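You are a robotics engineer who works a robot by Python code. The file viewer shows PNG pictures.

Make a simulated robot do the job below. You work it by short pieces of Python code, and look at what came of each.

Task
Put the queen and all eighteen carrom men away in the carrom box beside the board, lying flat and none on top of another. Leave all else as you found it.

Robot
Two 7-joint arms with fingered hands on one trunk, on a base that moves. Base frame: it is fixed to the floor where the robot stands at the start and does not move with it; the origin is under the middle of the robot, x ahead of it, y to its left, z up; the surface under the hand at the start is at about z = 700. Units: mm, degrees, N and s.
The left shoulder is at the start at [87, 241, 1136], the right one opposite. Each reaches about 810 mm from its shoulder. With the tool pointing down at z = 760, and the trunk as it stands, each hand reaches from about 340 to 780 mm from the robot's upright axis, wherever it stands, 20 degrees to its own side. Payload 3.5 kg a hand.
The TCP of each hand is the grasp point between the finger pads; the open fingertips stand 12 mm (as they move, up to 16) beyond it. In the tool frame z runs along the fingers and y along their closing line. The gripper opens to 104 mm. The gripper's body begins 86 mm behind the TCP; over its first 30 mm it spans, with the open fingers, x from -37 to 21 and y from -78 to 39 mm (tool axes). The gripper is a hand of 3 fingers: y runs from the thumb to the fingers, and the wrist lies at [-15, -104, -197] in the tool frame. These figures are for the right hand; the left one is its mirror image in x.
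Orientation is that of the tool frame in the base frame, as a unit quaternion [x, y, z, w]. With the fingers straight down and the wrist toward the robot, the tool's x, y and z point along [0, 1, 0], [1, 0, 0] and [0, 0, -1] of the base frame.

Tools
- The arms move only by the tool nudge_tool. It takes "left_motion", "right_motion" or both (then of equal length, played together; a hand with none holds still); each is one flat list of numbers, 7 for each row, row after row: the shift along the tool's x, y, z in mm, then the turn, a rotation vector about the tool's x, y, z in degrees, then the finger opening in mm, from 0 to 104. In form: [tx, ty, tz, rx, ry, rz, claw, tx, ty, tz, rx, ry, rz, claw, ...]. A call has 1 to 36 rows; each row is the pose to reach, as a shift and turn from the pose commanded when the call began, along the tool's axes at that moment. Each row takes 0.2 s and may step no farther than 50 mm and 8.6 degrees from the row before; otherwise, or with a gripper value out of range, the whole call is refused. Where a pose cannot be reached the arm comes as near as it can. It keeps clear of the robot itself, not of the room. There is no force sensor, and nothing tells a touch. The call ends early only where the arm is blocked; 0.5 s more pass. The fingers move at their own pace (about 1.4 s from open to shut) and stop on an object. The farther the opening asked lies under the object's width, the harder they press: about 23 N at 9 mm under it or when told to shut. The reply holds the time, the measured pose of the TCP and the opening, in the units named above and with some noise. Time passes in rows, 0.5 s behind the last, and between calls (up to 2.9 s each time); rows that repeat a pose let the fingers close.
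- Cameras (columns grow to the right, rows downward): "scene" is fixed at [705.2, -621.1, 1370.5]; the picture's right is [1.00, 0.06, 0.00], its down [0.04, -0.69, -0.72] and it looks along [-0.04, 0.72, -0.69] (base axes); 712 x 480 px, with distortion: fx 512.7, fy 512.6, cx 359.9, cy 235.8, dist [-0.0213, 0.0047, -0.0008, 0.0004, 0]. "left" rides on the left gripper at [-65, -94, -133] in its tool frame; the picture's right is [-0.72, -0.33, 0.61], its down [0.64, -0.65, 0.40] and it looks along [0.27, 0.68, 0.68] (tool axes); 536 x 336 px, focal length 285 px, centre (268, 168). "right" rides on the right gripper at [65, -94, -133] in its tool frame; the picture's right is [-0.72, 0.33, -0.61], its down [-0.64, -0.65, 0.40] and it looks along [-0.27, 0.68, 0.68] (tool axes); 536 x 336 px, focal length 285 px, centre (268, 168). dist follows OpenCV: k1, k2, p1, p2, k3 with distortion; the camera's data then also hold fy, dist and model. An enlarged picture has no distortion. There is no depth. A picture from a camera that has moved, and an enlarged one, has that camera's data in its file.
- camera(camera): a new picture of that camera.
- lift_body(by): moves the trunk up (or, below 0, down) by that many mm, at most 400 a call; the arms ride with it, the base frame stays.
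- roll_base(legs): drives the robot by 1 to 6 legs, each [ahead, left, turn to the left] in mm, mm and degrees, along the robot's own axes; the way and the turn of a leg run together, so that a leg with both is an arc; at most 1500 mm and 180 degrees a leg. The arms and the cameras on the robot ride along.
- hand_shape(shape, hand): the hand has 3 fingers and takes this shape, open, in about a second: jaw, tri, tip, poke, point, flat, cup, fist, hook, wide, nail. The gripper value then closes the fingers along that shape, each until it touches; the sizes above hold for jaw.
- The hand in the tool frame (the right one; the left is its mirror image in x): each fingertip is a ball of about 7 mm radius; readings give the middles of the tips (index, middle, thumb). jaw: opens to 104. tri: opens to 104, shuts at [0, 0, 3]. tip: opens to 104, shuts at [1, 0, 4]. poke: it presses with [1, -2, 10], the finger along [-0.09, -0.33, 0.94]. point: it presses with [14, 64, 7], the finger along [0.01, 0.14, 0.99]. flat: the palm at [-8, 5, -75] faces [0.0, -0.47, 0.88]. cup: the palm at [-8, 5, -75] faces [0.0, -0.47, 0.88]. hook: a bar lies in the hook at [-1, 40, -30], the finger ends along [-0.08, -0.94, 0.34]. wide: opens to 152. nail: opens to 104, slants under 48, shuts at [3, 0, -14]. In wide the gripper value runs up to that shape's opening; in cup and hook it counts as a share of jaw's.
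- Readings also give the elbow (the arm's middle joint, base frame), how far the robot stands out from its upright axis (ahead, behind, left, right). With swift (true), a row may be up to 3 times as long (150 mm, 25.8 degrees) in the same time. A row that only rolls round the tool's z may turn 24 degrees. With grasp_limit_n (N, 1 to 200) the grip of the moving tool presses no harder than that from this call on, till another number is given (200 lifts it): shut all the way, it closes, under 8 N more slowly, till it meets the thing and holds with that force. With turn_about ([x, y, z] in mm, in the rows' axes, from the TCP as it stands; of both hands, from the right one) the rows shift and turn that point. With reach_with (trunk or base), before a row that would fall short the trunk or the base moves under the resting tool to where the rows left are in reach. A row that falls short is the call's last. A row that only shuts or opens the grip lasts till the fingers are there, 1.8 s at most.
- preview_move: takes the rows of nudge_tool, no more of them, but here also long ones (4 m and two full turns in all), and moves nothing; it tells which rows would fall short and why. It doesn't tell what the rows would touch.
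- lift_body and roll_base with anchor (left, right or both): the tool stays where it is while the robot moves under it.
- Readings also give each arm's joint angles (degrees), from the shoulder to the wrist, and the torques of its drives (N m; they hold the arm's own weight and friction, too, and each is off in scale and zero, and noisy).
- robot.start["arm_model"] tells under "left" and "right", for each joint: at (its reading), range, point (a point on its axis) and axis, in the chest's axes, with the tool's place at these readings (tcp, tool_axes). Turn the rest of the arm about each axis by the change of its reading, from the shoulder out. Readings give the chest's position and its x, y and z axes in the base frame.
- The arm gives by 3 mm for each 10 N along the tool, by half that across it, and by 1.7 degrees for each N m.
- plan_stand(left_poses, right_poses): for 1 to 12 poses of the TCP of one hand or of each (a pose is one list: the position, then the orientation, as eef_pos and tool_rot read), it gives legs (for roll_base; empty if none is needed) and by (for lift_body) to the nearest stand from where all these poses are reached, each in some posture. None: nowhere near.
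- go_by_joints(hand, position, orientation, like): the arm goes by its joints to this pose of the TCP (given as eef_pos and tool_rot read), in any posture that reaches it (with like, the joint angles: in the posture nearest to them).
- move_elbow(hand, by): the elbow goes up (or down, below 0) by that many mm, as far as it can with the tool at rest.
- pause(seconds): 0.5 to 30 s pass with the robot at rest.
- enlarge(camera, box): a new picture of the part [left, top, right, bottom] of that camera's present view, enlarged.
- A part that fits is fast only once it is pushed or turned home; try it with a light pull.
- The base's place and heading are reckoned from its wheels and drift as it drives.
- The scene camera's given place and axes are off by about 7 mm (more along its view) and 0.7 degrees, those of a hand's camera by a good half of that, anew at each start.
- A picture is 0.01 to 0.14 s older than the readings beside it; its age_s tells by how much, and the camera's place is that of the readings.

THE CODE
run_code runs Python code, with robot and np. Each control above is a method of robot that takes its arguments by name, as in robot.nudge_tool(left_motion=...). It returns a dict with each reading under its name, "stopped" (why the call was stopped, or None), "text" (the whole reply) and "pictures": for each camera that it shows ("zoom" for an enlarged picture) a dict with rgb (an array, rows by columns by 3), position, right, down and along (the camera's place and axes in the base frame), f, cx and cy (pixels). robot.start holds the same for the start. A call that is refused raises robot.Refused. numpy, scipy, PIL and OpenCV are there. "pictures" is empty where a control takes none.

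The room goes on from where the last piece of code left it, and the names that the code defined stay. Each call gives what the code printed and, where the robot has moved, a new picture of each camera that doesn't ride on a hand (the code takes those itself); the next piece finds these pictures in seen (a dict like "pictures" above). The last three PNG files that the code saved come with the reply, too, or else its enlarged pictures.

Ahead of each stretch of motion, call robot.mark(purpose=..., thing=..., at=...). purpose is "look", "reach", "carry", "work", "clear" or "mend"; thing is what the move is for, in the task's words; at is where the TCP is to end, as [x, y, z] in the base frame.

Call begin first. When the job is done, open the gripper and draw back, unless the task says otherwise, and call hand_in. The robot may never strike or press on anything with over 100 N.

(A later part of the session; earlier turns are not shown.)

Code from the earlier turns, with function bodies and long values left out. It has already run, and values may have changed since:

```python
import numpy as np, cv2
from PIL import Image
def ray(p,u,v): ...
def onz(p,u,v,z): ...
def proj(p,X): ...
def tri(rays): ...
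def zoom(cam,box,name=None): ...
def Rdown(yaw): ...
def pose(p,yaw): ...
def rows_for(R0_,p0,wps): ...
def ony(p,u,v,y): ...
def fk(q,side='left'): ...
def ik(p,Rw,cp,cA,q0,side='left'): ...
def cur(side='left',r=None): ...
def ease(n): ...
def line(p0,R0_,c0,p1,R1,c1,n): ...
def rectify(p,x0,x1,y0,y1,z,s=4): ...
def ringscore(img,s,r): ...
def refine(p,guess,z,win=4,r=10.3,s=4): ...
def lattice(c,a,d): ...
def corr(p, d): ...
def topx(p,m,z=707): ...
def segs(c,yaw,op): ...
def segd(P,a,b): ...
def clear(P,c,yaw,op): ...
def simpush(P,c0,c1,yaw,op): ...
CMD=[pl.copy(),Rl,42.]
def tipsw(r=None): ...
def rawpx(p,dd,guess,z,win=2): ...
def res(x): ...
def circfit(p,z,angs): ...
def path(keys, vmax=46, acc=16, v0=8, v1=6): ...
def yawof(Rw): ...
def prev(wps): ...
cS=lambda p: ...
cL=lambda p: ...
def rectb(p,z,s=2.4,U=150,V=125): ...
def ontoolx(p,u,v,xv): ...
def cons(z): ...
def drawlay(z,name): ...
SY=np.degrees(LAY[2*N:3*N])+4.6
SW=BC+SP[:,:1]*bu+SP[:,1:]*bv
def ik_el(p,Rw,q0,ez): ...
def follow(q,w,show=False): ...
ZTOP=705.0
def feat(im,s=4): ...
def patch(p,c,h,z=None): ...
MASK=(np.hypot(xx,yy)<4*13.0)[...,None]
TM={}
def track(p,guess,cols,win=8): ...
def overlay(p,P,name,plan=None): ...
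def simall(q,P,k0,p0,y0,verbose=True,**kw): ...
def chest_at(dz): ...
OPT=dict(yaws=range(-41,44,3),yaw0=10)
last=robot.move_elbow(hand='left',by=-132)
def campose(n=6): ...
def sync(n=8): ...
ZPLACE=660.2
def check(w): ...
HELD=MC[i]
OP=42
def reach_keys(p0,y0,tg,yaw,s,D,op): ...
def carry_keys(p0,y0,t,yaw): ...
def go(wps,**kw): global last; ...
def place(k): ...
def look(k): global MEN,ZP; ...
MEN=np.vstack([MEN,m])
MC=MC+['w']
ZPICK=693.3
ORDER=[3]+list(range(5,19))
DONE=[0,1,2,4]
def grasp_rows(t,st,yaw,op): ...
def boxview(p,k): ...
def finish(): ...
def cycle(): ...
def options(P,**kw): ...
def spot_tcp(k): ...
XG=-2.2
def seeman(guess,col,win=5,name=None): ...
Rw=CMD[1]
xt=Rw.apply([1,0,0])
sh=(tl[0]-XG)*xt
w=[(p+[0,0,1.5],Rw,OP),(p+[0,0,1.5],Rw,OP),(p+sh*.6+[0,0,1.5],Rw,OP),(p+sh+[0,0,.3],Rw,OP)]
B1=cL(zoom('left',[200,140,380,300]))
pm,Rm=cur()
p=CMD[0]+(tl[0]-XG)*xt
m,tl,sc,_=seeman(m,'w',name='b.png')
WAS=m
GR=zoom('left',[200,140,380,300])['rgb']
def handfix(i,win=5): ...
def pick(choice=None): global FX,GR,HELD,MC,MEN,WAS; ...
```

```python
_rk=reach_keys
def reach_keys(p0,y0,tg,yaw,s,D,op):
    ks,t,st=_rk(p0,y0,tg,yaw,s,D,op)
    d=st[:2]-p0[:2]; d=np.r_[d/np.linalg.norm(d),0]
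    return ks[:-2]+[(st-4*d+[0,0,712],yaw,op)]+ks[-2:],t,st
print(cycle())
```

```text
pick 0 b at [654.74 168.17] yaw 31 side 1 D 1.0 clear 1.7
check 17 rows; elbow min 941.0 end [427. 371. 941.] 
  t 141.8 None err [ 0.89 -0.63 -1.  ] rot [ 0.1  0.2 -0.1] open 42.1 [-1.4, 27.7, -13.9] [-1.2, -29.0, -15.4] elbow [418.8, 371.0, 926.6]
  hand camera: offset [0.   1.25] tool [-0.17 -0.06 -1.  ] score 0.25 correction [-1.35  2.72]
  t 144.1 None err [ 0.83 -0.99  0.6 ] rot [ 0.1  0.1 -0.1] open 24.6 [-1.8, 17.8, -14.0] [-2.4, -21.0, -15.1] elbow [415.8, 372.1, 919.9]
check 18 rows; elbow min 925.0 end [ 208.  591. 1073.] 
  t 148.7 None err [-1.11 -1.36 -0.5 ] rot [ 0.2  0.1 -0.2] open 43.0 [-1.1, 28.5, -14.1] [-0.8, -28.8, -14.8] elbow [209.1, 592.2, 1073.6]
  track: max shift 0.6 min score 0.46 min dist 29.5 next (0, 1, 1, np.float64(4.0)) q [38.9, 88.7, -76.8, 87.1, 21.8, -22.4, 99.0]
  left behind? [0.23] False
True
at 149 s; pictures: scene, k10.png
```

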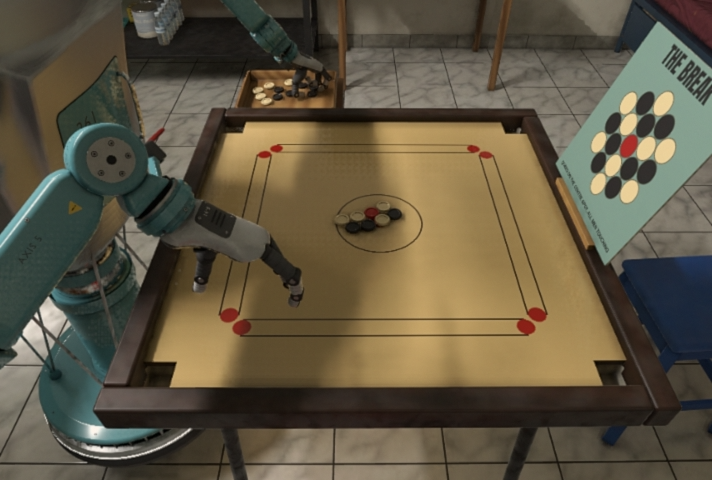

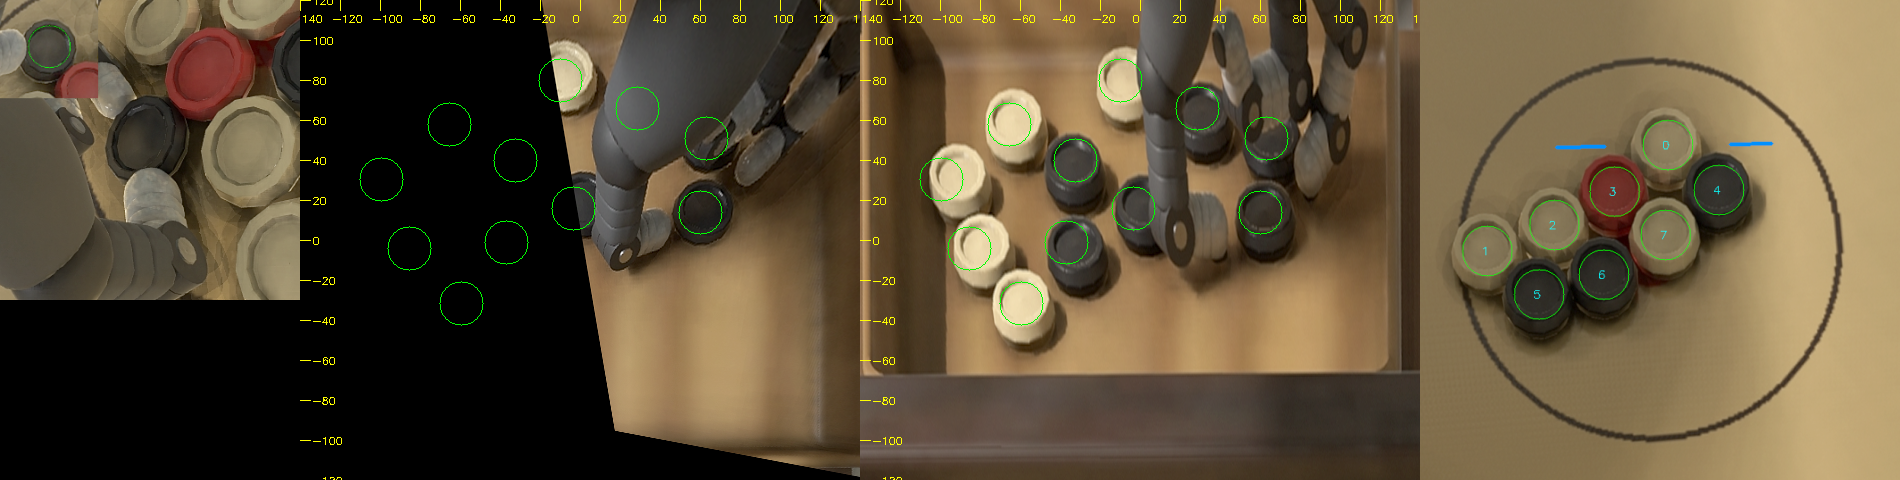

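```python
for _ in range(3):
    if not cycle(): print('look!'); break
```

```text
pick 0 w at [698.18 166.57] yaw 1 side 1 D 4.0 clear -1.8
check 17 rows; elbow min 933.0 end [414. 391. 933.] 
  t 152.4 None err [-2.09  0.74  0.4 ] rot [ 0.2  0.1 -0. ] open 42.8 [-1.1, 28.5, -14.1] [-0.8, -28.8, -14.8] elbow [418.8, 399.6, 940.1]
  hand camera: offset [ 1.75 -1.25] tool [-7.45  3.51  0.36] score 0.26 correction [ 3.83 -1.18]
  t 154.9 None err [-1.39 -1.29  0.5 ] rot [ 0.2  0.1 -0. ] open 26.0 [-2.7, 19.0, -13.9] [-1.7, -22.3, -15.3] elbow [414.7, 387.1, 931.7]
check 19 rows; elbow min 938.0 end [ 187.  593. 1101.] 
  t 160.0 None err [ 0.81 -0.21 -0.6 ] rot [ 0.   0.1 -0.1] open 45.3 [-1.3, 32.1, -13.7] [-1.2, -28.6, -13.0] elbow [188.2, 595.1, 1099.9]
  track: max shift 3.4 min score 0.47 min dist 29.5 next (3, -38, 0, 0.0) q [41.0, 95.5, -88.8, 104.3, 1.5, -33.4, 125.9]
  left behind? [0.35] False
pick 3 b at [723.42 144.85] yaw -38 side 0 D 0.0 clear 7.6
check 18 rows; elbow min 958.0 end [433. 384. 958.] 
  t 163.9 None err [-0.38 -0.85  2.1 ] rot [ 0.2 -0.1 -0. ] open 42.4 [-0.8, 26.8, -14.3] [-0.9, -29.2, -14.8] elbow [431.2, 389.7, 954.8]
  hand camera: offset [ 3.5  -3.25] tool [-1.09  4.3   2.09] score 0.26 correction [ 4.31 -1.96]
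  t 165.3 None err [-0.29 -0.99  0.3 ] rot [0.1 0.1 0.1] open 31.2 [-1.4, 20.0, -13.7] [-2.1, -23.9, -15.1] elbow [433.7, 380.1, 949.1]
  t 166.0 None err [-0.19 -0.89 -0.2 ] rot [0.1 0.1 0.1] open 23.4 [-2.9, 15.4, -13.9] [-1.3, -20.9, -16.1] elbow [433.7, 380.1, 949.1]
Traceback (most recent call last):
  File "code50", line 2, in <module>
    if not cycle(): print('look!'); break
           ~~~~~^^
  File "code42", line 37, in cycle
    pick(); return finish()
    ~~~~^^
  File "code48", line 33, in pick
    if not 23.5<last['left_opening']<=28: Image.fromarray(GR).save('grip.png'); raise RuntimeError('grip')
                                                                                ^^^^^^^^^^^^^^^^^^^^^^^^^^
RuntimeError: grip
at 167 s; pictures: scene, k11.png, grip.png
```

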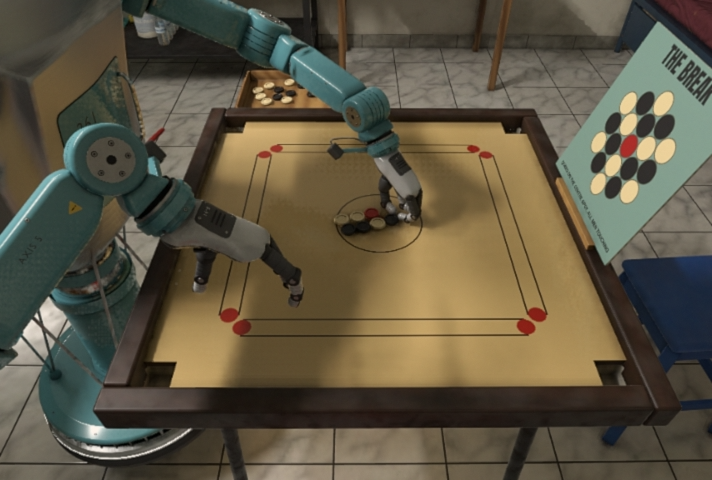

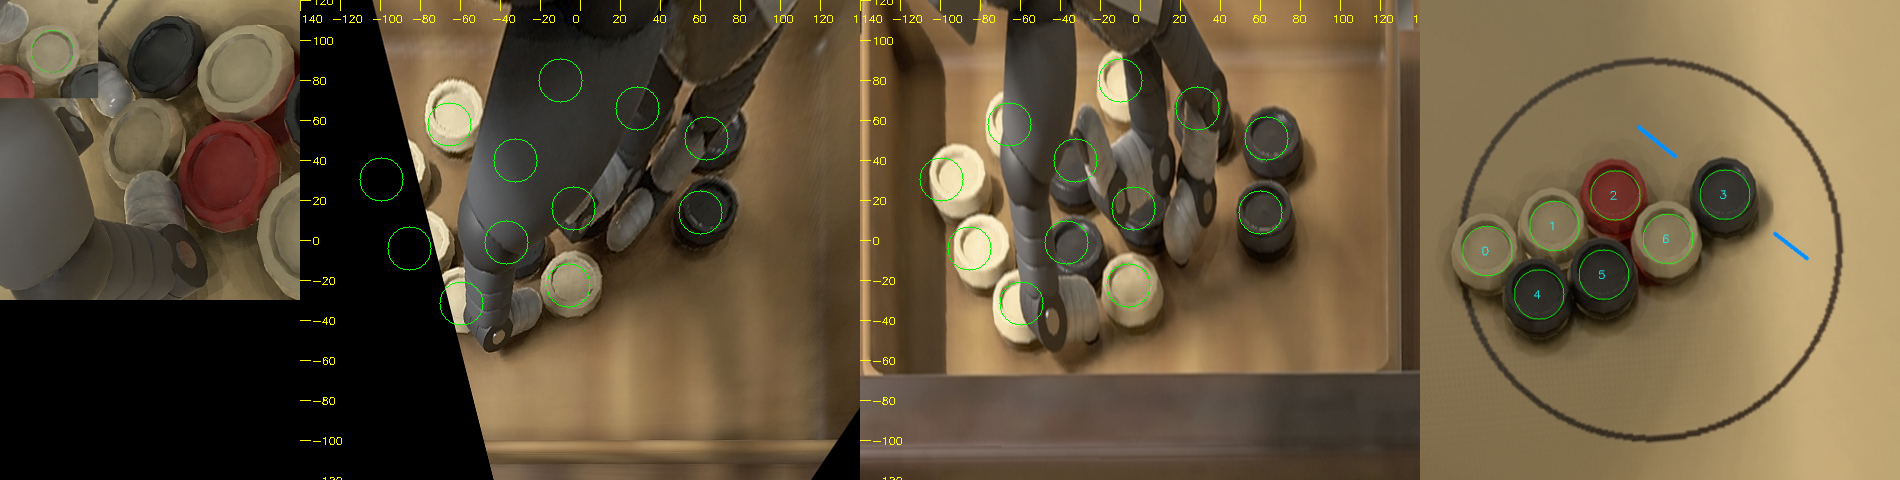

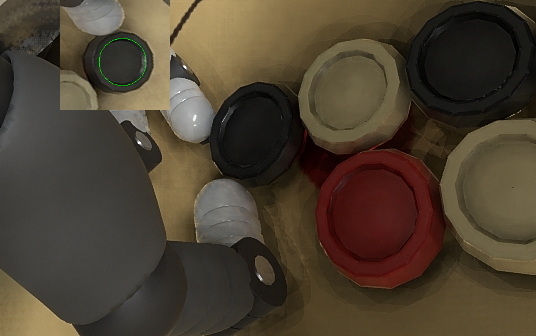

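```python
ZP=cS(zoom('scene',[312,175,446,265])); pm,Rm=cur()
B1=cL(zoom('left',[200,140,380,300])); g=onz(B1,255,130,ZTOP)[:2]
ALL=np.vstack([MEN,g]); ALLC=MC+[HELD]; ms,scs=track(ZP,ALL,ALLC,win=6); print(ms,scs)
Zh=cL(zoom('left',[215,90,536,336]))
for z in (702,704,705.7,707.5,709):
    mh=[];ss=[]
    for g in ms:
        s=4; im=rectify(Zh,g[0]-25,g[0]+25,g[1]-25,g[1]+25,z,s); S=ringscore(im,s,10.8)+0.6*ringscore(im,s,13.3); w_=24; c=100
        sub=S[c-w_:c+w_+1,c-w_:c+w_+1]; a,b=np.unravel_index(sub.argmax(),sub.shape); mh.append([(b-w_)/s,-(a-w_)/s]); ss.append(sub.max())
    print(z,np.array(mh).ravel(),np.array(ss))
A1=cS(zoom('scene',[365,180,445,235],'a.png')); print(proj(A1,tipsw()),A1['f'],tipsw(),last['left_joint torques'],last['left_joint angles'])
Bt=zoom('left',[225,160,325,290],'b.png')
```

```text
[[618.57 120.43]
 [648.52 131.43]
 [675.14 144.74]
 [639.46 101.54]
 [674.33 110.55]
 [703.09 131.72]
 [711.87 129.36]] [0.85 0.84 0.63 0.09 0.11 0.12 0.53]
702 [ 5.5  -1.25  3.25 -2.75  4.   -2.75 -4.25 -6.    6.    4.75  6.   -4.5
  4.5  -3.  ] [0.2  0.27 0.25 0.13 0.05 0.12 0.23]
704 [ 5.75 -2.25  2.5  -2.25  2.75 -2.5  -5.   -6.    6.    0.75  6.   -3.5
  2.75 -2.5 ] [0.2  0.28 0.27 0.15 0.09 0.15 0.25]
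705.7 [ 5.5  -1.75  1.75 -2.    1.75 -2.25 -6.   -6.    6.    4.5   6.   -4.
  1.25 -2.25] [0.21 0.29 0.28 0.17 0.12 0.17 0.26]
707.5 [ 5.25 -1.25  1.25 -1.5   0.75 -2.25 -6.   -6.    6.    5.    6.   -2.75
 -0.25 -1.75] [0.21 0.28 0.28 0.2  0.16 0.21 0.26]
709 [ 5.25 -0.75  0.75 -1.25 -0.25 -2.   -5.5  -6.    6.    6.    5.25 -2.25
 -1.5  -1.5 ] [0.21 0.27 0.27 0.22 0.17 0.22 0.26]
[[347.76 336.26]
 [325.34 145.76]
 [227.89 252.46]] 4479.5 [[739.07 131.32 707.47]
 [731.27 151.94 744.81]
 [711.43 154.9  709.74]] [17.33, 0.28, 4.35, 3.12, 0.04, 0.46, 0.06] [69.9, 22.2, -72.8, 65.7, 57.8, -43.8, 4.7]
at 167 s; pictures: a.png, b.png
```

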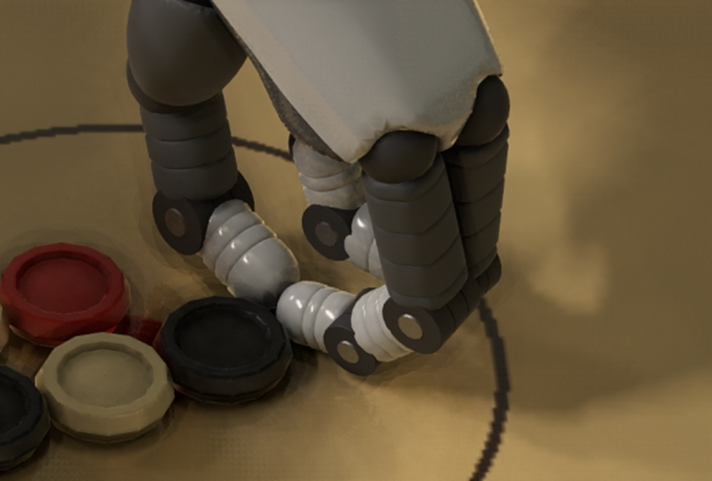

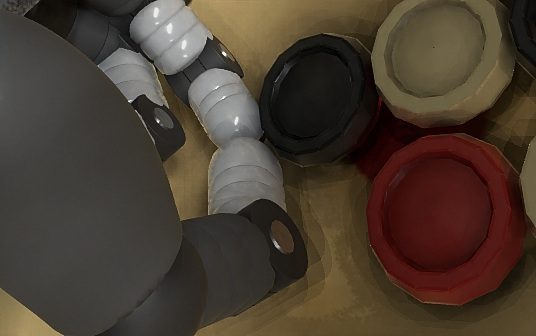

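```python
def findall(p,cols,box=(580,800,60,215)):
    x0,x1,y0,y1=box; F=feat(rectify(p,x0,x1,y0,y1,ZTOP,4)); den=np.sqrt(cv2.matchTemplate((F**2).sum(2),MASK[...,0].astype(np.float32),cv2.TM_CCORR))
    im=rectify(p,x0,x1,y0,y1,ZTOP,4).astype(np.float32); mean=cv2.blur(im,(41,41))[64:-64,64:-64]
    red=mean[...,0]>1.9*mean[...,1]; blk=mean.mean(2)<45; cm={'r':red,'b':blk&~red,'w':~red&~blk}
    out=[];cs=[];sc=[]
    for c in 'rwb':
        S=cv2.matchTemplate(F,TM[c],cv2.TM_CCORR)/(den+1e-3)*cm[c]
        for _ in range(cols.count(c)):
            a,b=np.unravel_index(S.argmax(),S.shape); out.append([x0+16+b/4,y1-16-a/4]); cs.append(c); sc.append(S.max()); cv2.circle(S,(int(b),int(a)),100,0,-1)
    return np.array(out),cs,np.array(sc)
MEN,MC,sc=findall(ZP,ALLC); print(MEN,MC,sc)
XG=0.0
o=options(MEN,**OPT); print(o[:6]); _=overlay(ZP,MEN,'a.png',(MEN[o[0][1]],o[0][2],41))
print([a for a in o if a[1]==int(np.argmax(MEN[:,0]))][:4]); print(Rm.inv().apply(np.c_[MEN,np.full(7,ZTOP)]-pm))
```

```text
[[675.25 144.75]
 [618.75 120.5 ]
 [648.5  131.5 ]
 [686.25 114.5 ]
 [711.75 129.25]
 [659.25 102.5 ]
 [631.5   93.25]] ['r', 'w', 'w', 'w', 'b', 'b', 'b'] [0.62 0.85 0.84 0.8  0.53 0.48 0.46]
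[(np.float64(8.32), 6, -23, -1, np.float64(5.0), np.float64(-1.9570377293425079)), (np.float64(8.44), 6, -26, -1, np.float64(5.0), np.float64(-2.75867329311202)), (np.float64(9.2), 6, -20, -1, np.float64(6.0), np.float64(-3.347083281728109)), (np.float64(10.08), 6, -17, -1, np.float64(7.0), np.float64(-4.7489489946830705)), (np.float64(10.56), 6, -29, -1, np.float64(7.0), np.float64(-4.171265743943318)), (np.float64(11.68), 6, -32, -1, np.float64(8.0), np.float64(-5.593492940637288))]
[(np.float64(16.04), 4, -41, 1, np.float64(12.0), np.float64(-9.851843935299456)), (np.float64(37.03378424727649), 4, -38, 1, np.float64(14.0), np.float64(-11.842522831517666))]
[[-31.56 -43.19 -11.35]
 [-85.42 -72.83 -11.34]
 [-58.45 -56.13 -11.35]
 [-48.65 -15.91 -11.41]
 [-21.33  -4.87 -11.41]
 [-74.71 -29.82 -11.41]
 [-99.07 -46.02 -11.4 ]]
at 167 s; pictures: a.png
```

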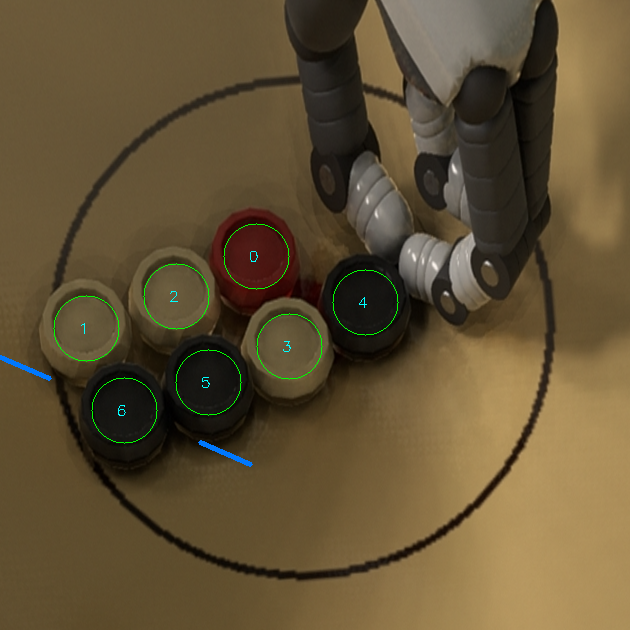

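```python
def plan_rest(P,first=None,**kw):
    P=P.copy(); q=np.array(last['left_joint angles']); p0=CMD[0].copy(); y0=yawof(CMD[1])
    for n,k in enumerate(ORDER):
        c,i,yaw,s,D,cl=first if (n==0 and first) else options(P,**kw)[0]; nrm=np.array([-np.sin(np.radians(yaw)),np.cos(np.radians(yaw))])
        ks,t,st=reach_keys(p0,y0,P[i],yaw,s,D,41)
        w=path(ks if n else [(p0,y0,41),((p0+st)/2*[1,1,0]+[0,0,715],(y0+yaw)/2,41),(st+[0,0,696],yaw,41)]); qs,els,e=follow(q,w); q=qs[-1]
        a=f"{k} {P[i].round(0)} y{yaw} D{D:.0f} c{c:.0f} e{e:.0f} el{els[-1].round(0)}"
        P=np.delete(simpush(P,P[i]+s*D*nrm,P[i],yaw,41) if D else P,i,0)
        w=path(carry_keys(t+[0,0,700],yaw,np.r_[SW[k],0],SY[k]),v1=3); qs,els,e=follow(q,w); q=qs[-1]; p0=w[-1][0]; y0=SY[k]
        print(a,f"| e{e:.0f} el{els[-1].round(0)} q{q.round(0)}")
plan_rest(MEN,**OPT); print()
o4=[a for a in options(MEN,yaws=range(-70,-40,2),yaw0=-40) if a[1]==4]; print(o4[:4]); plan_rest(MEN,first=o4[0],**OPT)
```

```text
12 [632.  93.] y-23 D5 c8 e0 el[398. 385. 910.] | e0 el[ 240.  571. 1004.] q[ 32.  72. -49.  76.  35. -61. 103.]
13 [675. 145.] y1 D13 c17 e0 el[397. 391. 912.] | e0 el[ 212.  586. 1044.] q[ 21.  82. -51.  96.  33. -64. 124.]
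14 [715. 123.] y-41 D0 c-0 e0 el[425. 369. 937.] | e0 el[ 174.  593. 1122.] q[ 35.  99. -95. 113. -30. -34. 141.]
15 [617. 121.] y43 D4 c7 e0 el[407. 318. 900.] | e0 el[ 179.  593. 1102.] q[  52.   96. -101.  106.  -23.  -20.  123.]
16 [648. 121.] y37 D0 c-1 e0 el[421. 316. 916.] | e0 el[ 213.  589. 1064.] q[ 39.  86. -74.  95.  22. -38. 106.]
17 [686. 114.] y-17 D0 c-1 e0 el[422. 379. 937.] | e0 el[ 168.  592. 1080.] q[ 105.   97. -145.   94.    6.   -3.   82.]
18 [663.  95.] y10 D0 c-2 e0 el[437. 340. 943.] | e0 el[ 210.  591. 1072.] q[ 52.  88. -90. 101.  13. -35. 107.]

[(np.float64(-1.2543233974964703), 4, -68, 0, 0.0, np.float64(5.935808493741176)), (np.float64(-1.2000000000000004), 4, -70, 0, 0.0, np.float64(6.900975898299242)), (np.float64(-0.9359964945120067), 4, -66, 0, 0.0, np.float64(4.939991236280017)), (np.float64(-0.6044919658755705), 4, -64, 0, 0.0, np.float64(3.911229914688926))]
12 [712. 129.] y-68 D0 c-1 e0 el[442. 350. 956.] | e0 el[ 240.  571. 1004.] q[ 32.  72. -48.  76.  35. -61. 103.]
13 [675. 145.] y-23 D1 c4 e0 el[397. 406. 921.] | e0 el[ 212.  586. 1044.] q[ 21.  82. -51.  96.  33. -64. 124.]
14 [631.  93.] y-23 D4 c7 e0 el[392. 383. 904.] | e0 el[ 175.  593. 1122.] q[ 34.  99. -95. 113. -30. -34. 142.]
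15 [619. 121.] y43 D13 c16 e0 el[404. 325. 898.] | e0 el[ 180.  593. 1102.] q[  51.   96. -100.  106.  -23.  -20.  123.]
16 [658. 127.] y34 D0 c-1 e0 el[422. 323. 918.] | e0 el[ 213.  589. 1064.] q[ 38.  86. -73.  95.  22. -38. 106.]
17 [687. 115.] y-23 D0 c-1 e0 el[422. 384. 940.] | e0 el[ 168.  592. 1080.] q[ 105.   97. -145.   94.    7.   -3.   81.]
18 [661.  97.] y10 D0 c-2 e0 el[436. 343. 944.] | e0 el[ 210.  591. 1073.] q[ 52.  88. -91. 101.  13. -35. 107.]
at 167 s; pictures: none, as the robot has not moved
```

```python
def grab(i,yaw,s,D,t,st):
    global MEN,MC,HELD,GR,WAS,FX
    off,tl,sc,FX=handfix(i); Rw=CMD[1]
    t2=CMD[0]+Rw.apply([tl[0]-XG,tl[1]+0.3,0]); t2[2]=0; dlt=t2-t
    print('  hand camera: offset',off,'tool',tl,'score',round(sc,2),'correction',dlt[:2])
    if not(sc>.09 and np.linalg.norm(dlt)<6.5): Image.fromarray(FX).save('fx.png'); raise RuntimeError('hand camera fit')
    st2=st+dlt
    go([(st2+[0,0,699],Rw,OP)]+([(st2+[0,0,695.5],Rw,OP)] if D else [(st2+[0,0,694.5],Rw,OP)])+grasp_rows(t2,st2,yaw,OP),grasp_limit_n=5)
    WAS=MEN[i].copy(); HELD=MC[i]; MEN=np.delete(simpush(MEN,st[:2],t[:2],yaw,41) if D else MEN,i,0); MC=MC[:i]+MC[i+1:]
    if last['left_opening']>28: go([(CMD[0],CMD[1],0)])
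    pm,Rm=cur(); g=(pm+Rm.apply([-3,0,0]))[:2]; m,tl,sc,_=seeman(g,HELD,win=8); print('  held at',tl,round(sc,2))
    GR=zoom('left',[200,140,380,300])['rgb'].copy(); GR[:90,60:150]=cv2.resize(FX,(90,90))
    if not (23.5<last['left_opening']<=28 and -7<tl[0]<4): Image.fromarray(GR).save('grip.png'); raise RuntimeError('grip')
def reach_keys(p0,y0,tg,yaw,s,D,op):
    ks,t,st=_rk(p0,y0,np.array(tg)-1.4*Rdown(yaw).apply([1,0,0])[:2],yaw,s,D,op)
    d=st[:2]-p0[:2]; d=np.r_[d/np.linalg.norm(d),0]
    return ks[:-2]+[(st-4*d+[0,0,712],yaw,op)]+ks[-2:],t,st
def pick(choice=None):
    c,i,yaw,s,D,cl=choice or options(MEN,**OPT)[0]
    print(f'pick {i} {MC[i]} at {MEN[i]} yaw {yaw} side {s} D {D} clear {cl:.1f}')
    ks,t,st=reach_keys(CMD[0],yawof(CMD[1]),MEN[i],yaw,s,D,OP)
    w=path(ks[:-2]+[(st+[0,0,705],yaw,OP)],v0=5,v1=4)
    assert check(w+[(t+[0,0,ZPICK],Rdown(yaw),OP)])
    robot.mark(purpose="reach",thing="the queen" if MC[i]=='r' else "carrom man",at=[float(t[0]),float(t[1]),ZPICK])
    go(w); grab(i,yaw,s,D,t,st)
t=np.r_[MEN[4],0]+[2,-2,0]; p=CMD[0].copy(); pz=p*[1,1,0]
w=[(p+[0,0,7],CMD[1],OP),(pz+[0,0,708],Rdown(-42),OP),(pz*.7+t*.3+[0,0,711],Rdown(-50),OP),(pz*.35+t*.65+[0,0,711],Rdown(-58),OP),(pz*.1+t*.9+[0,0,710],Rdown(-64),OP),(t+[0,0,706],Rdown(-66),OP)]
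assert check(w)
robot.mark(purpose="mend",thing="carrom man",at=[float(t[0]),float(t[1]),ZPICK])
go(w); grab(4,-66,0,0,t,t)
Image.fromarray(GR).save('a.png')
```

```text
check 6 rows; elbow min 955.0 end [442. 357. 959.] 
  t 168.9 None err [ 0.85 -1.65 -1.1 ] rot [ 0.   0.  -0.1] open 41.6 [-0.6, 28.0, -14.0] [-0.7, -27.1, -15.5] elbow [442.6, 361.5, 959.8]
  hand camera: offset [ 1.75 -3.25] tool [-0.84 -0.81 -0.1 ] score 0.26 correction [-0.98  0.12]
  t 170.4 None err [1.03 0.03 0.7 ] rot [ 0.   0.  -0.1] open 32.2 [-1.3, 22.0, -13.8] [-2.5, -24.1, -14.6] elbow [443.4, 353.6, 953.3]
  t 171.1 None err [1.03 0.33 0.3 ] rot [ 0.   0.  -0.1] open 27.2 [-2.0, 19.5, -13.3] [-2.3, -22.0, -15.0] elbow [443.4, 353.6, 953.3]
  held at [ -3.23  -0.1  -11.4 ] 0.23
at 171 s; pictures: scene, a.png
```

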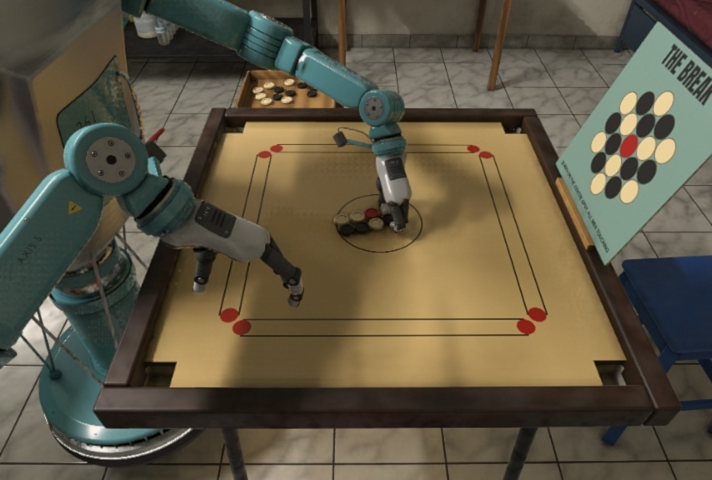

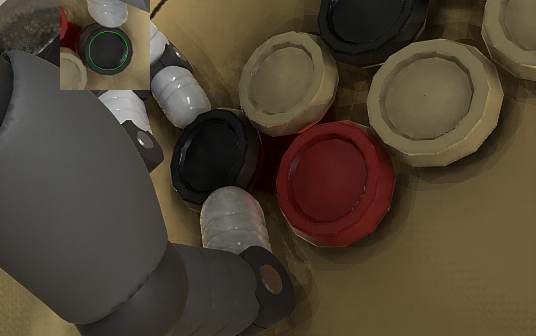

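```python
print(finish()); print(options(MEN,yaws=range(-68,50,3),yaw0=10)[:5]); print(options(MEN,**OPT)[:3])
```

```text
check 26 rows; elbow min 960.0 end [ 241.  573. 1010.] 
  t 177.8 None err [ 2.22 -0.81 -1.  ] rot [-0.1  0.  -0.1] open 44.0 [-1.2, 28.9, -13.6] [-0.9, -30.2, -15.3] elbow [243.9, 573.4, 1012.2]
  track: max shift 0.8 min score 0.51 min dist 29.3 next (0, -23, 0, 0.0) q [39.4, 74.7, -59.3, 77.2, 38.2, -58.7, 105.7]
  left behind? [0.09] False
True
[(np.float64(0.44495931239497155), 0, -23, 0, 0.0, np.float64(2.187601719012571)), (np.float64(4.4399999999999995), 0, -26, 1, np.float64(1.0), np.float64(1.436731184475013)), (np.float64(5.2), 0, -20, 1, np.float64(2.0), np.float64(0.8235618543026764)), (np.float64(6.08), 0, -17, 1, np.float64(3.0), np.float64(-0.5550442435818201)), (np.float64(6.5600000000000005), 0, -29, 1, np.float64(3.0), np.float64(0.015451513225469782))]
[(np.float64(0.44495931239497155), 0, -23, 0, 0.0, np.float64(2.187601719012571)), (np.float64(4.4399999999999995), 0, -26, 1, np.float64(1.0), np.float64(1.436731184475013)), (np.float64(5.2), 0, -20, 1, np.float64(2.0), np.float64(0.8235618543026764))]
at 178 s; pictures: scene, k12.png
```

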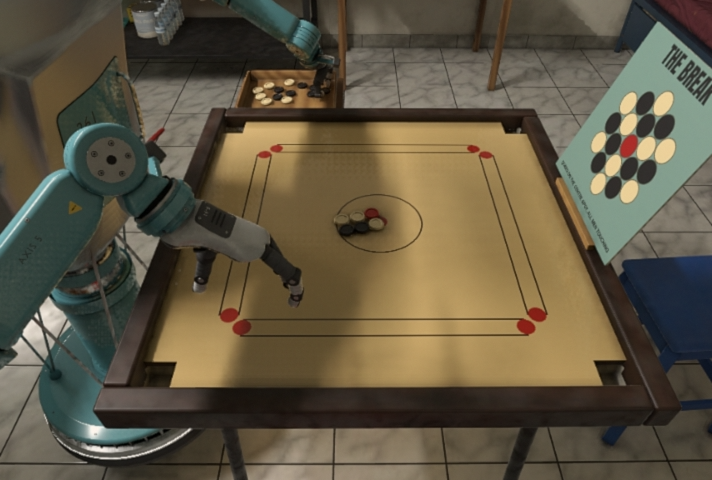

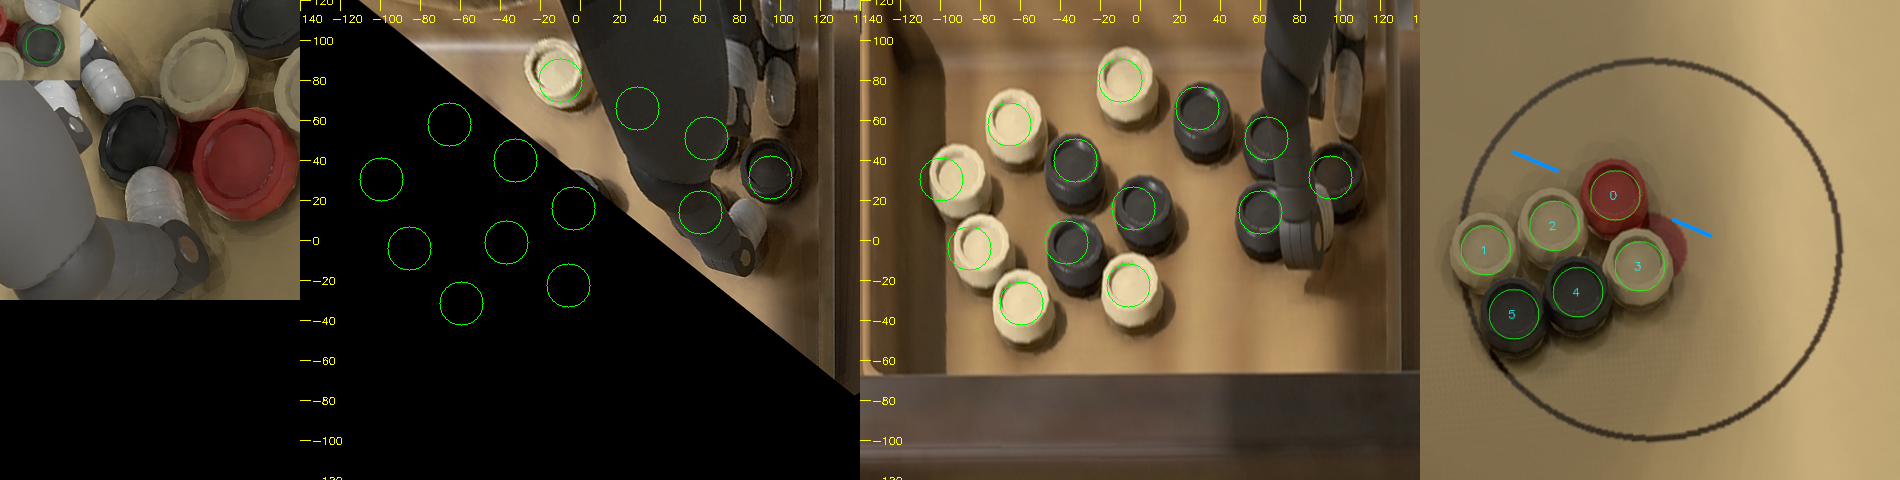

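```python
OPT=dict(yaws=range(-68,50,3),yaw0=10)
for _ in range(2):
    if not cycle(): print('look!'); break
```

```text
pick 0 r at [675.25 144.75] yaw -23 side 0 D 0.0 clear 2.2
check 19 rows; elbow min 934.0 end [406. 410. 934.] 
  t 181.9 None err [-0.85 -0.75  1.6 ] rot [0.1 0.1 0.3] open 42.4 [-0.7, 28.6, -13.7] [-0.6, -29.3, -15.3] elbow [406.3, 413.3, 933.4]
  hand camera: offset [ 3.25 -0.5 ] tool [1.69 3.41 1.6 ] score 0.25 correction [4.08 0.11]
  t 184.1 None err [-0.23  0.94  1.4 ] rot [0.1 0.1 0.3] open 25.2 [-1.8, 18.1, -14.1] [-1.6, -21.6, -14.7] elbow [406.1, 407.7, 927.4]
  held at [ -8.2    2.43 -10.31] 0.22
Traceback (most recent call last):
  File "code56", line 3, in <module>
    if not cycle(): print('look!'); break
           ~~~~~^^
  File "code42", line 37, in cycle
    pick(); return finish()
    ~~~~^^
  File "code54", line 25, in pick
    go(w); grab(i,yaw,s,D,t,st)
           ~~~~^^^^^^^^^^^^^^^^
  File "code54", line 13, in grab
    if not (23.5<last['left_opening']<=28 and -7<tl[0]<4): Image.fromarray(GR).save('grip.png'); raise RuntimeError('grip')
                                                                                                 ^^^^^^^^^^^^^^^^^^^^^^^^^^
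RuntimeError: grip
at 184 s; pictures: scene, grip.png
```

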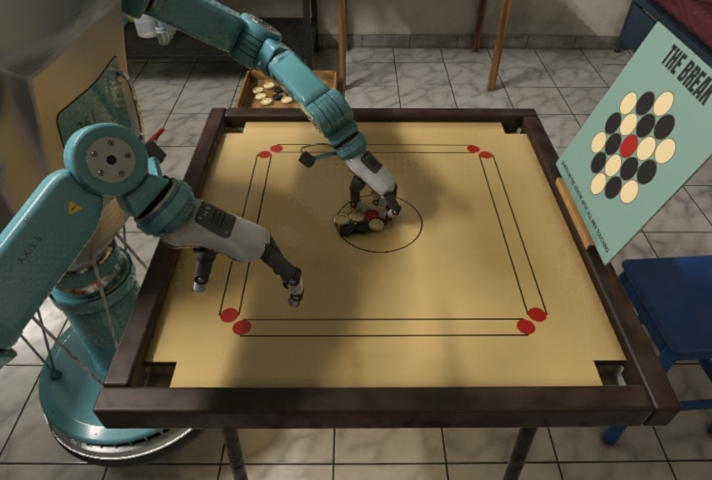

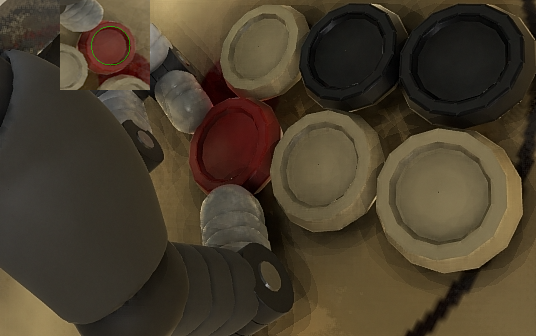

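```python
pm,Rm=cur(); m,tl,sc,_=seeman((pm+Rm.apply([-6,0,0]))[:2],'r',win=12,name='a.png'); print(tl,sc)
A1=cS(zoom('scene',[340,185,410,232],'b.png')); print(proj(A1,tipsw()))
r_=robot.preview_move(left_motion=[0,0,0,0,0,0,0]); print(r_['text'],r_.keys())
```

```text
[ -8.18   2.52 -10.31] 0.22046646
[[425.3  303.45]
 [351.57  91.08]
 [241.75 237.57]]
every row is in reach
left fingertips at the last pose, as now bent (base frame): [[695.0, 135.0, 706.0], [680.0, 155.0, 745.0], [659.0, 150.0, 708.0]] dict_keys(['stopped', 'text', 'every row is in reach', 'left fingertips at the last pose, as now bent (base frame)', 'pictures'])
at 184 s; pictures: scene, a.png, b.png
```

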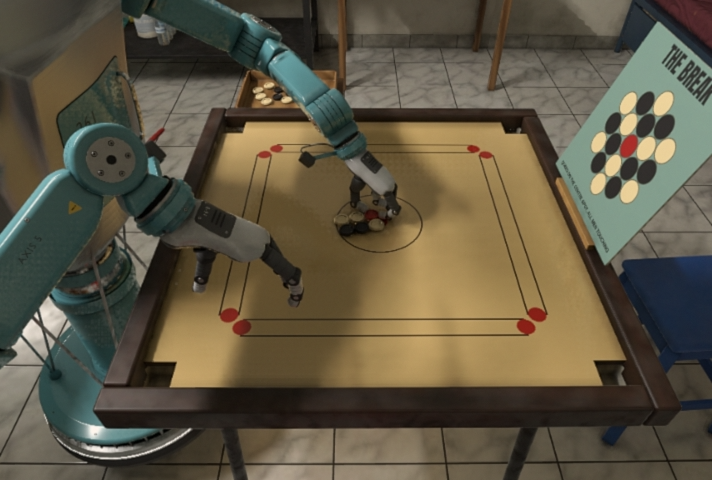

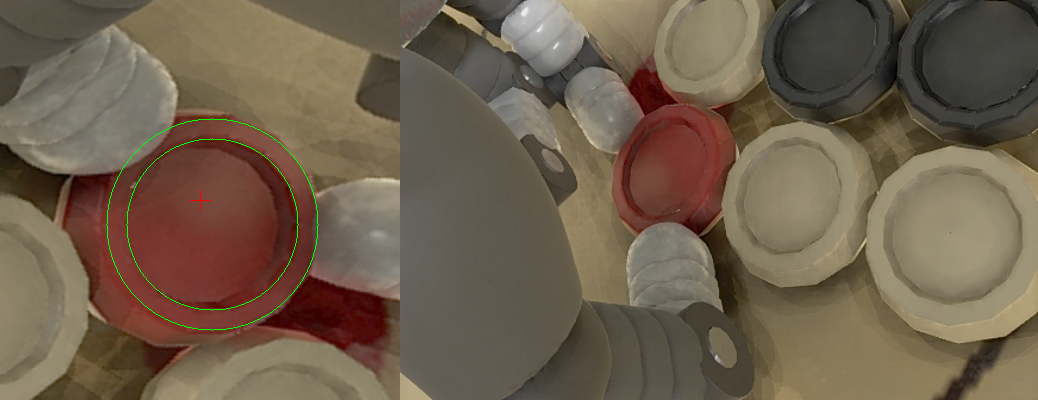

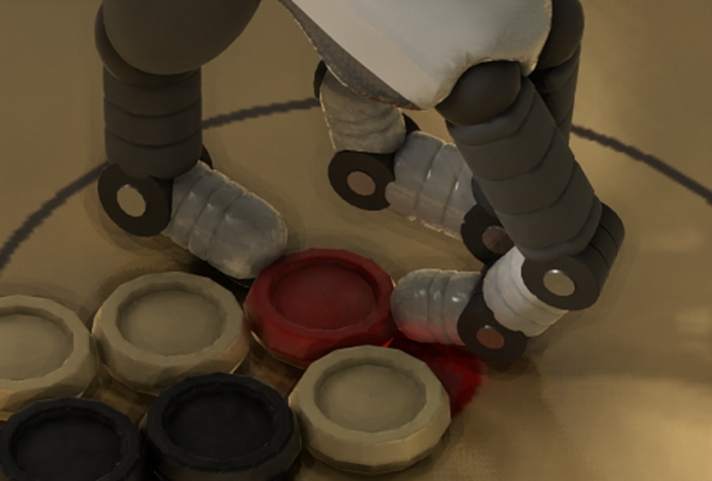

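```python
XG=1.5
Rw=CMD[1]; p=CMD[0].copy(); sh=Rw.apply([tl[0]-XG,0.5*tl[1],0])
robot.mark(purpose="mend",thing="the queen",at=[float(v) for v in p+sh])
go([(p,Rw,OP),(p+[0,0,.5],Rw,OP),(p+.6*sh+[0,0,.7],Rw,OP),(p+sh,Rw,OP)])
pm,Rm=cur(); m,tl,sc,_=seeman((pm+Rm.apply([1,0,0]))[:2],'r',win=8,name='a.png'); print(tl,sc)
if -0.7<tl[0]<4:
    go([(CMD[0],Rw,0)],grasp_limit_n=5)
    pm,Rm=cur(); m,tl,sc,_=seeman((pm+Rm.apply([-1,0,0]))[:2],'r',win=8,name='b.png'); print(tl,sc); WAS=m; GR=zoom('left',[200,140,380,300])['rgb']
```

```text
t 186.3 None err [ 0.59  0.34 -0.9 ] rot [ 0.2 -0.   0.3] open 43.0 [-0.3, 28.4, -14.1] [-1.8, -29.4, -15.0] elbow [411.0, 405.2, 930.5]
[  2.28  -0.26 -12.59] 0.23979762
  t 187.8 None err [ 0.39  0.24 -0.9 ] rot [0.1 0.1 0.3] open 26.4 [-2.0, 19.1, -13.3] [-2.1, -23.3, -14.5] elbow [411.0, 405.2, 930.5]
[  3.9    0.65 -12.6 ] 0.23127931
at 188 s; pictures: scene, a.png, b.png
```

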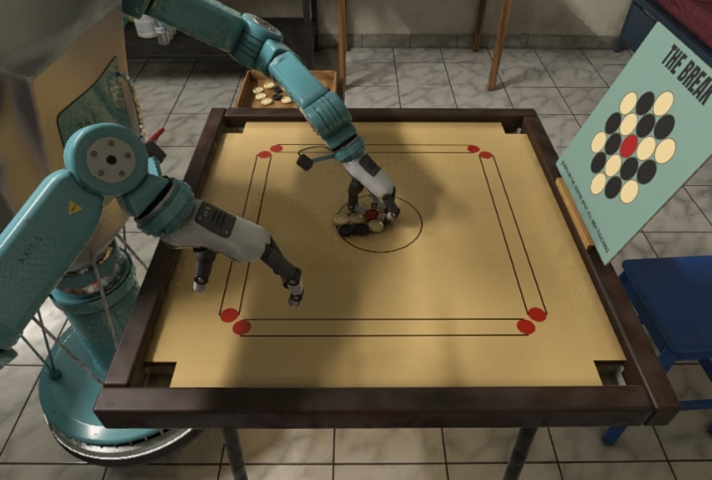

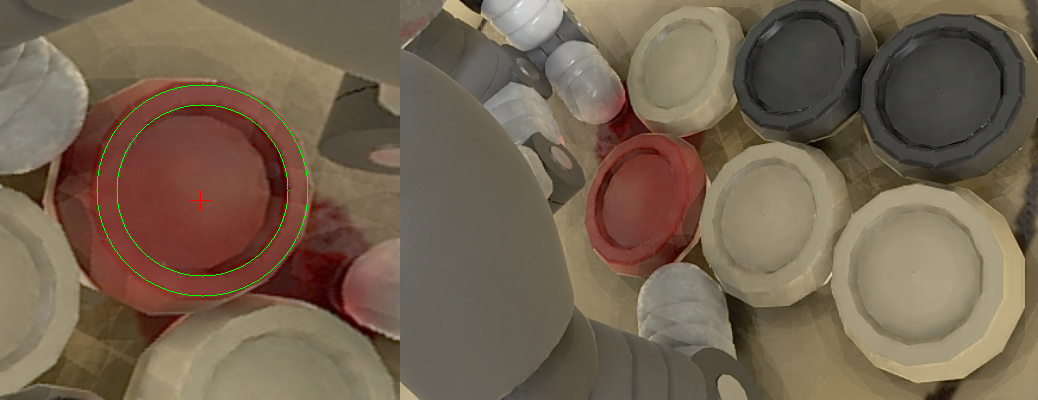

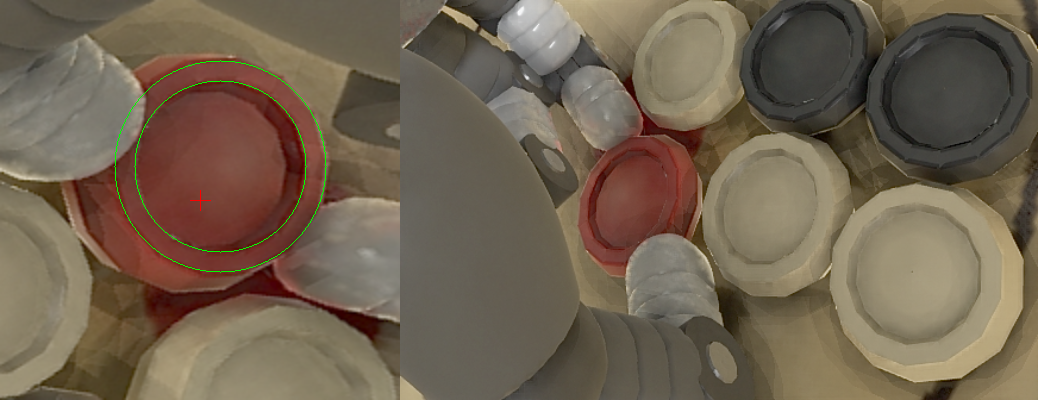

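```python
XG=0.3
p=CMD[0].copy(); Rw=CMD[1]
robot.mark(purpose="carry",thing="the queen",at=[float(SW[13][0]),float(SW[13][1]),ZPLACE])
go([(p+[0,0,7],Rw,0),(p+[0,0,15],Rw,0),(p+[0,0,23],Rw,0)])
_=zoom('left',[215,150,365,290],'a.png'); _=zoom('scene',[340,175,410,222],'b.png')
```

```text
t 188.7 None err [0.99 0.04 0.9 ] rot [0.1 0.1 0.3] open 26.4 [-2.0, 19.1, -13.3] [-2.1, -23.3, -14.5] elbow [413.7, 410.1, 934.9]
at 189 s; pictures: scene, a.png, b.png
```

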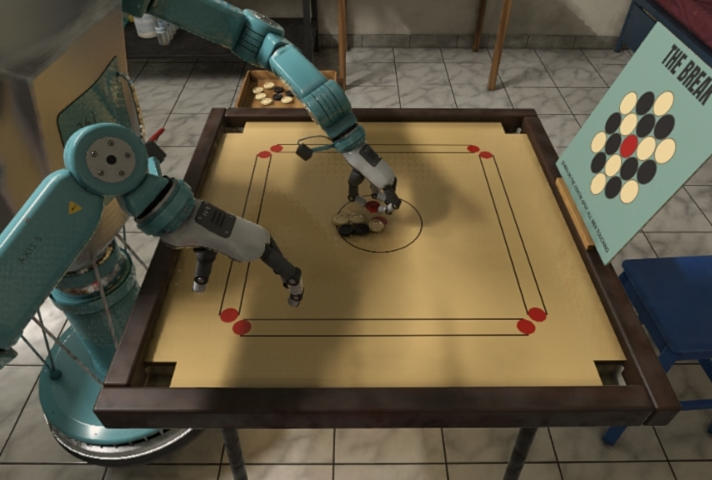

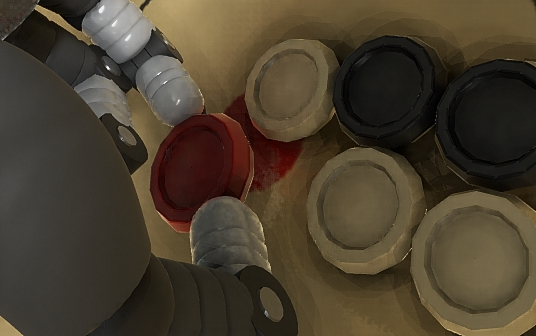

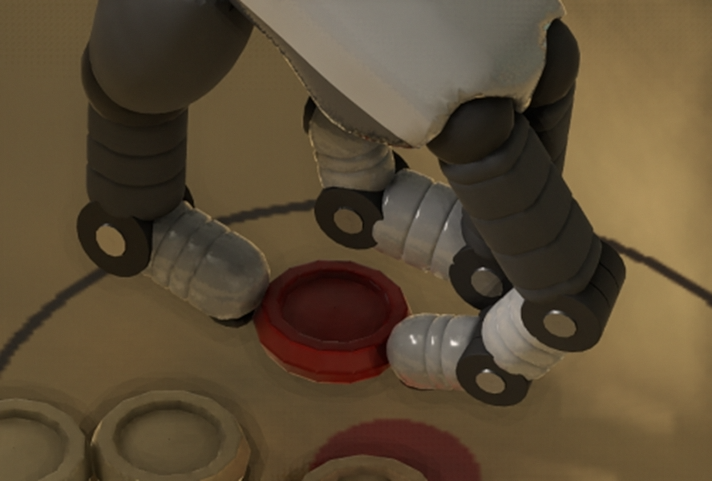

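```python
HX=0.3
def spot_tcp(k): return np.r_[SW[k],0]-Rdown(SY[k]).apply([HX,-0.6,0])
k=ORDER[0]; t=spot_tcp(k); ks=carry_keys(CMD[0].copy(),yawof(CMD[1]),t,SY[k])
w=path([ks[0]]+ks[2:],v1=3,v0=5); w+=[(w[-1][0],w[-1][1],OP)]
assert check(w); go(w); ORDER.pop(0); DONE.append(k); print(look(k)); HX=-2.5
```

```text
check 20 rows; elbow min 941.0 end [ 217.  587. 1049.] 
  t 194.0 None err [ 0.94 -0.78 -0.5 ] rot [ 0.   0.1 -0.1] open 41.8 [-1.4, 27.5, -12.8] [-1.0, -28.4, -14.8] elbow [215.7, 587.6, 1042.6]
  track: max shift 6.1 min score 0.47 min dist 29.3 next (2, -65, 0, 0.0) q [24.8, 83.0, -54.6, 96.7, 34.0, -64.2, 124.2]
True
at 194 s; pictures: scene, k13.png
```

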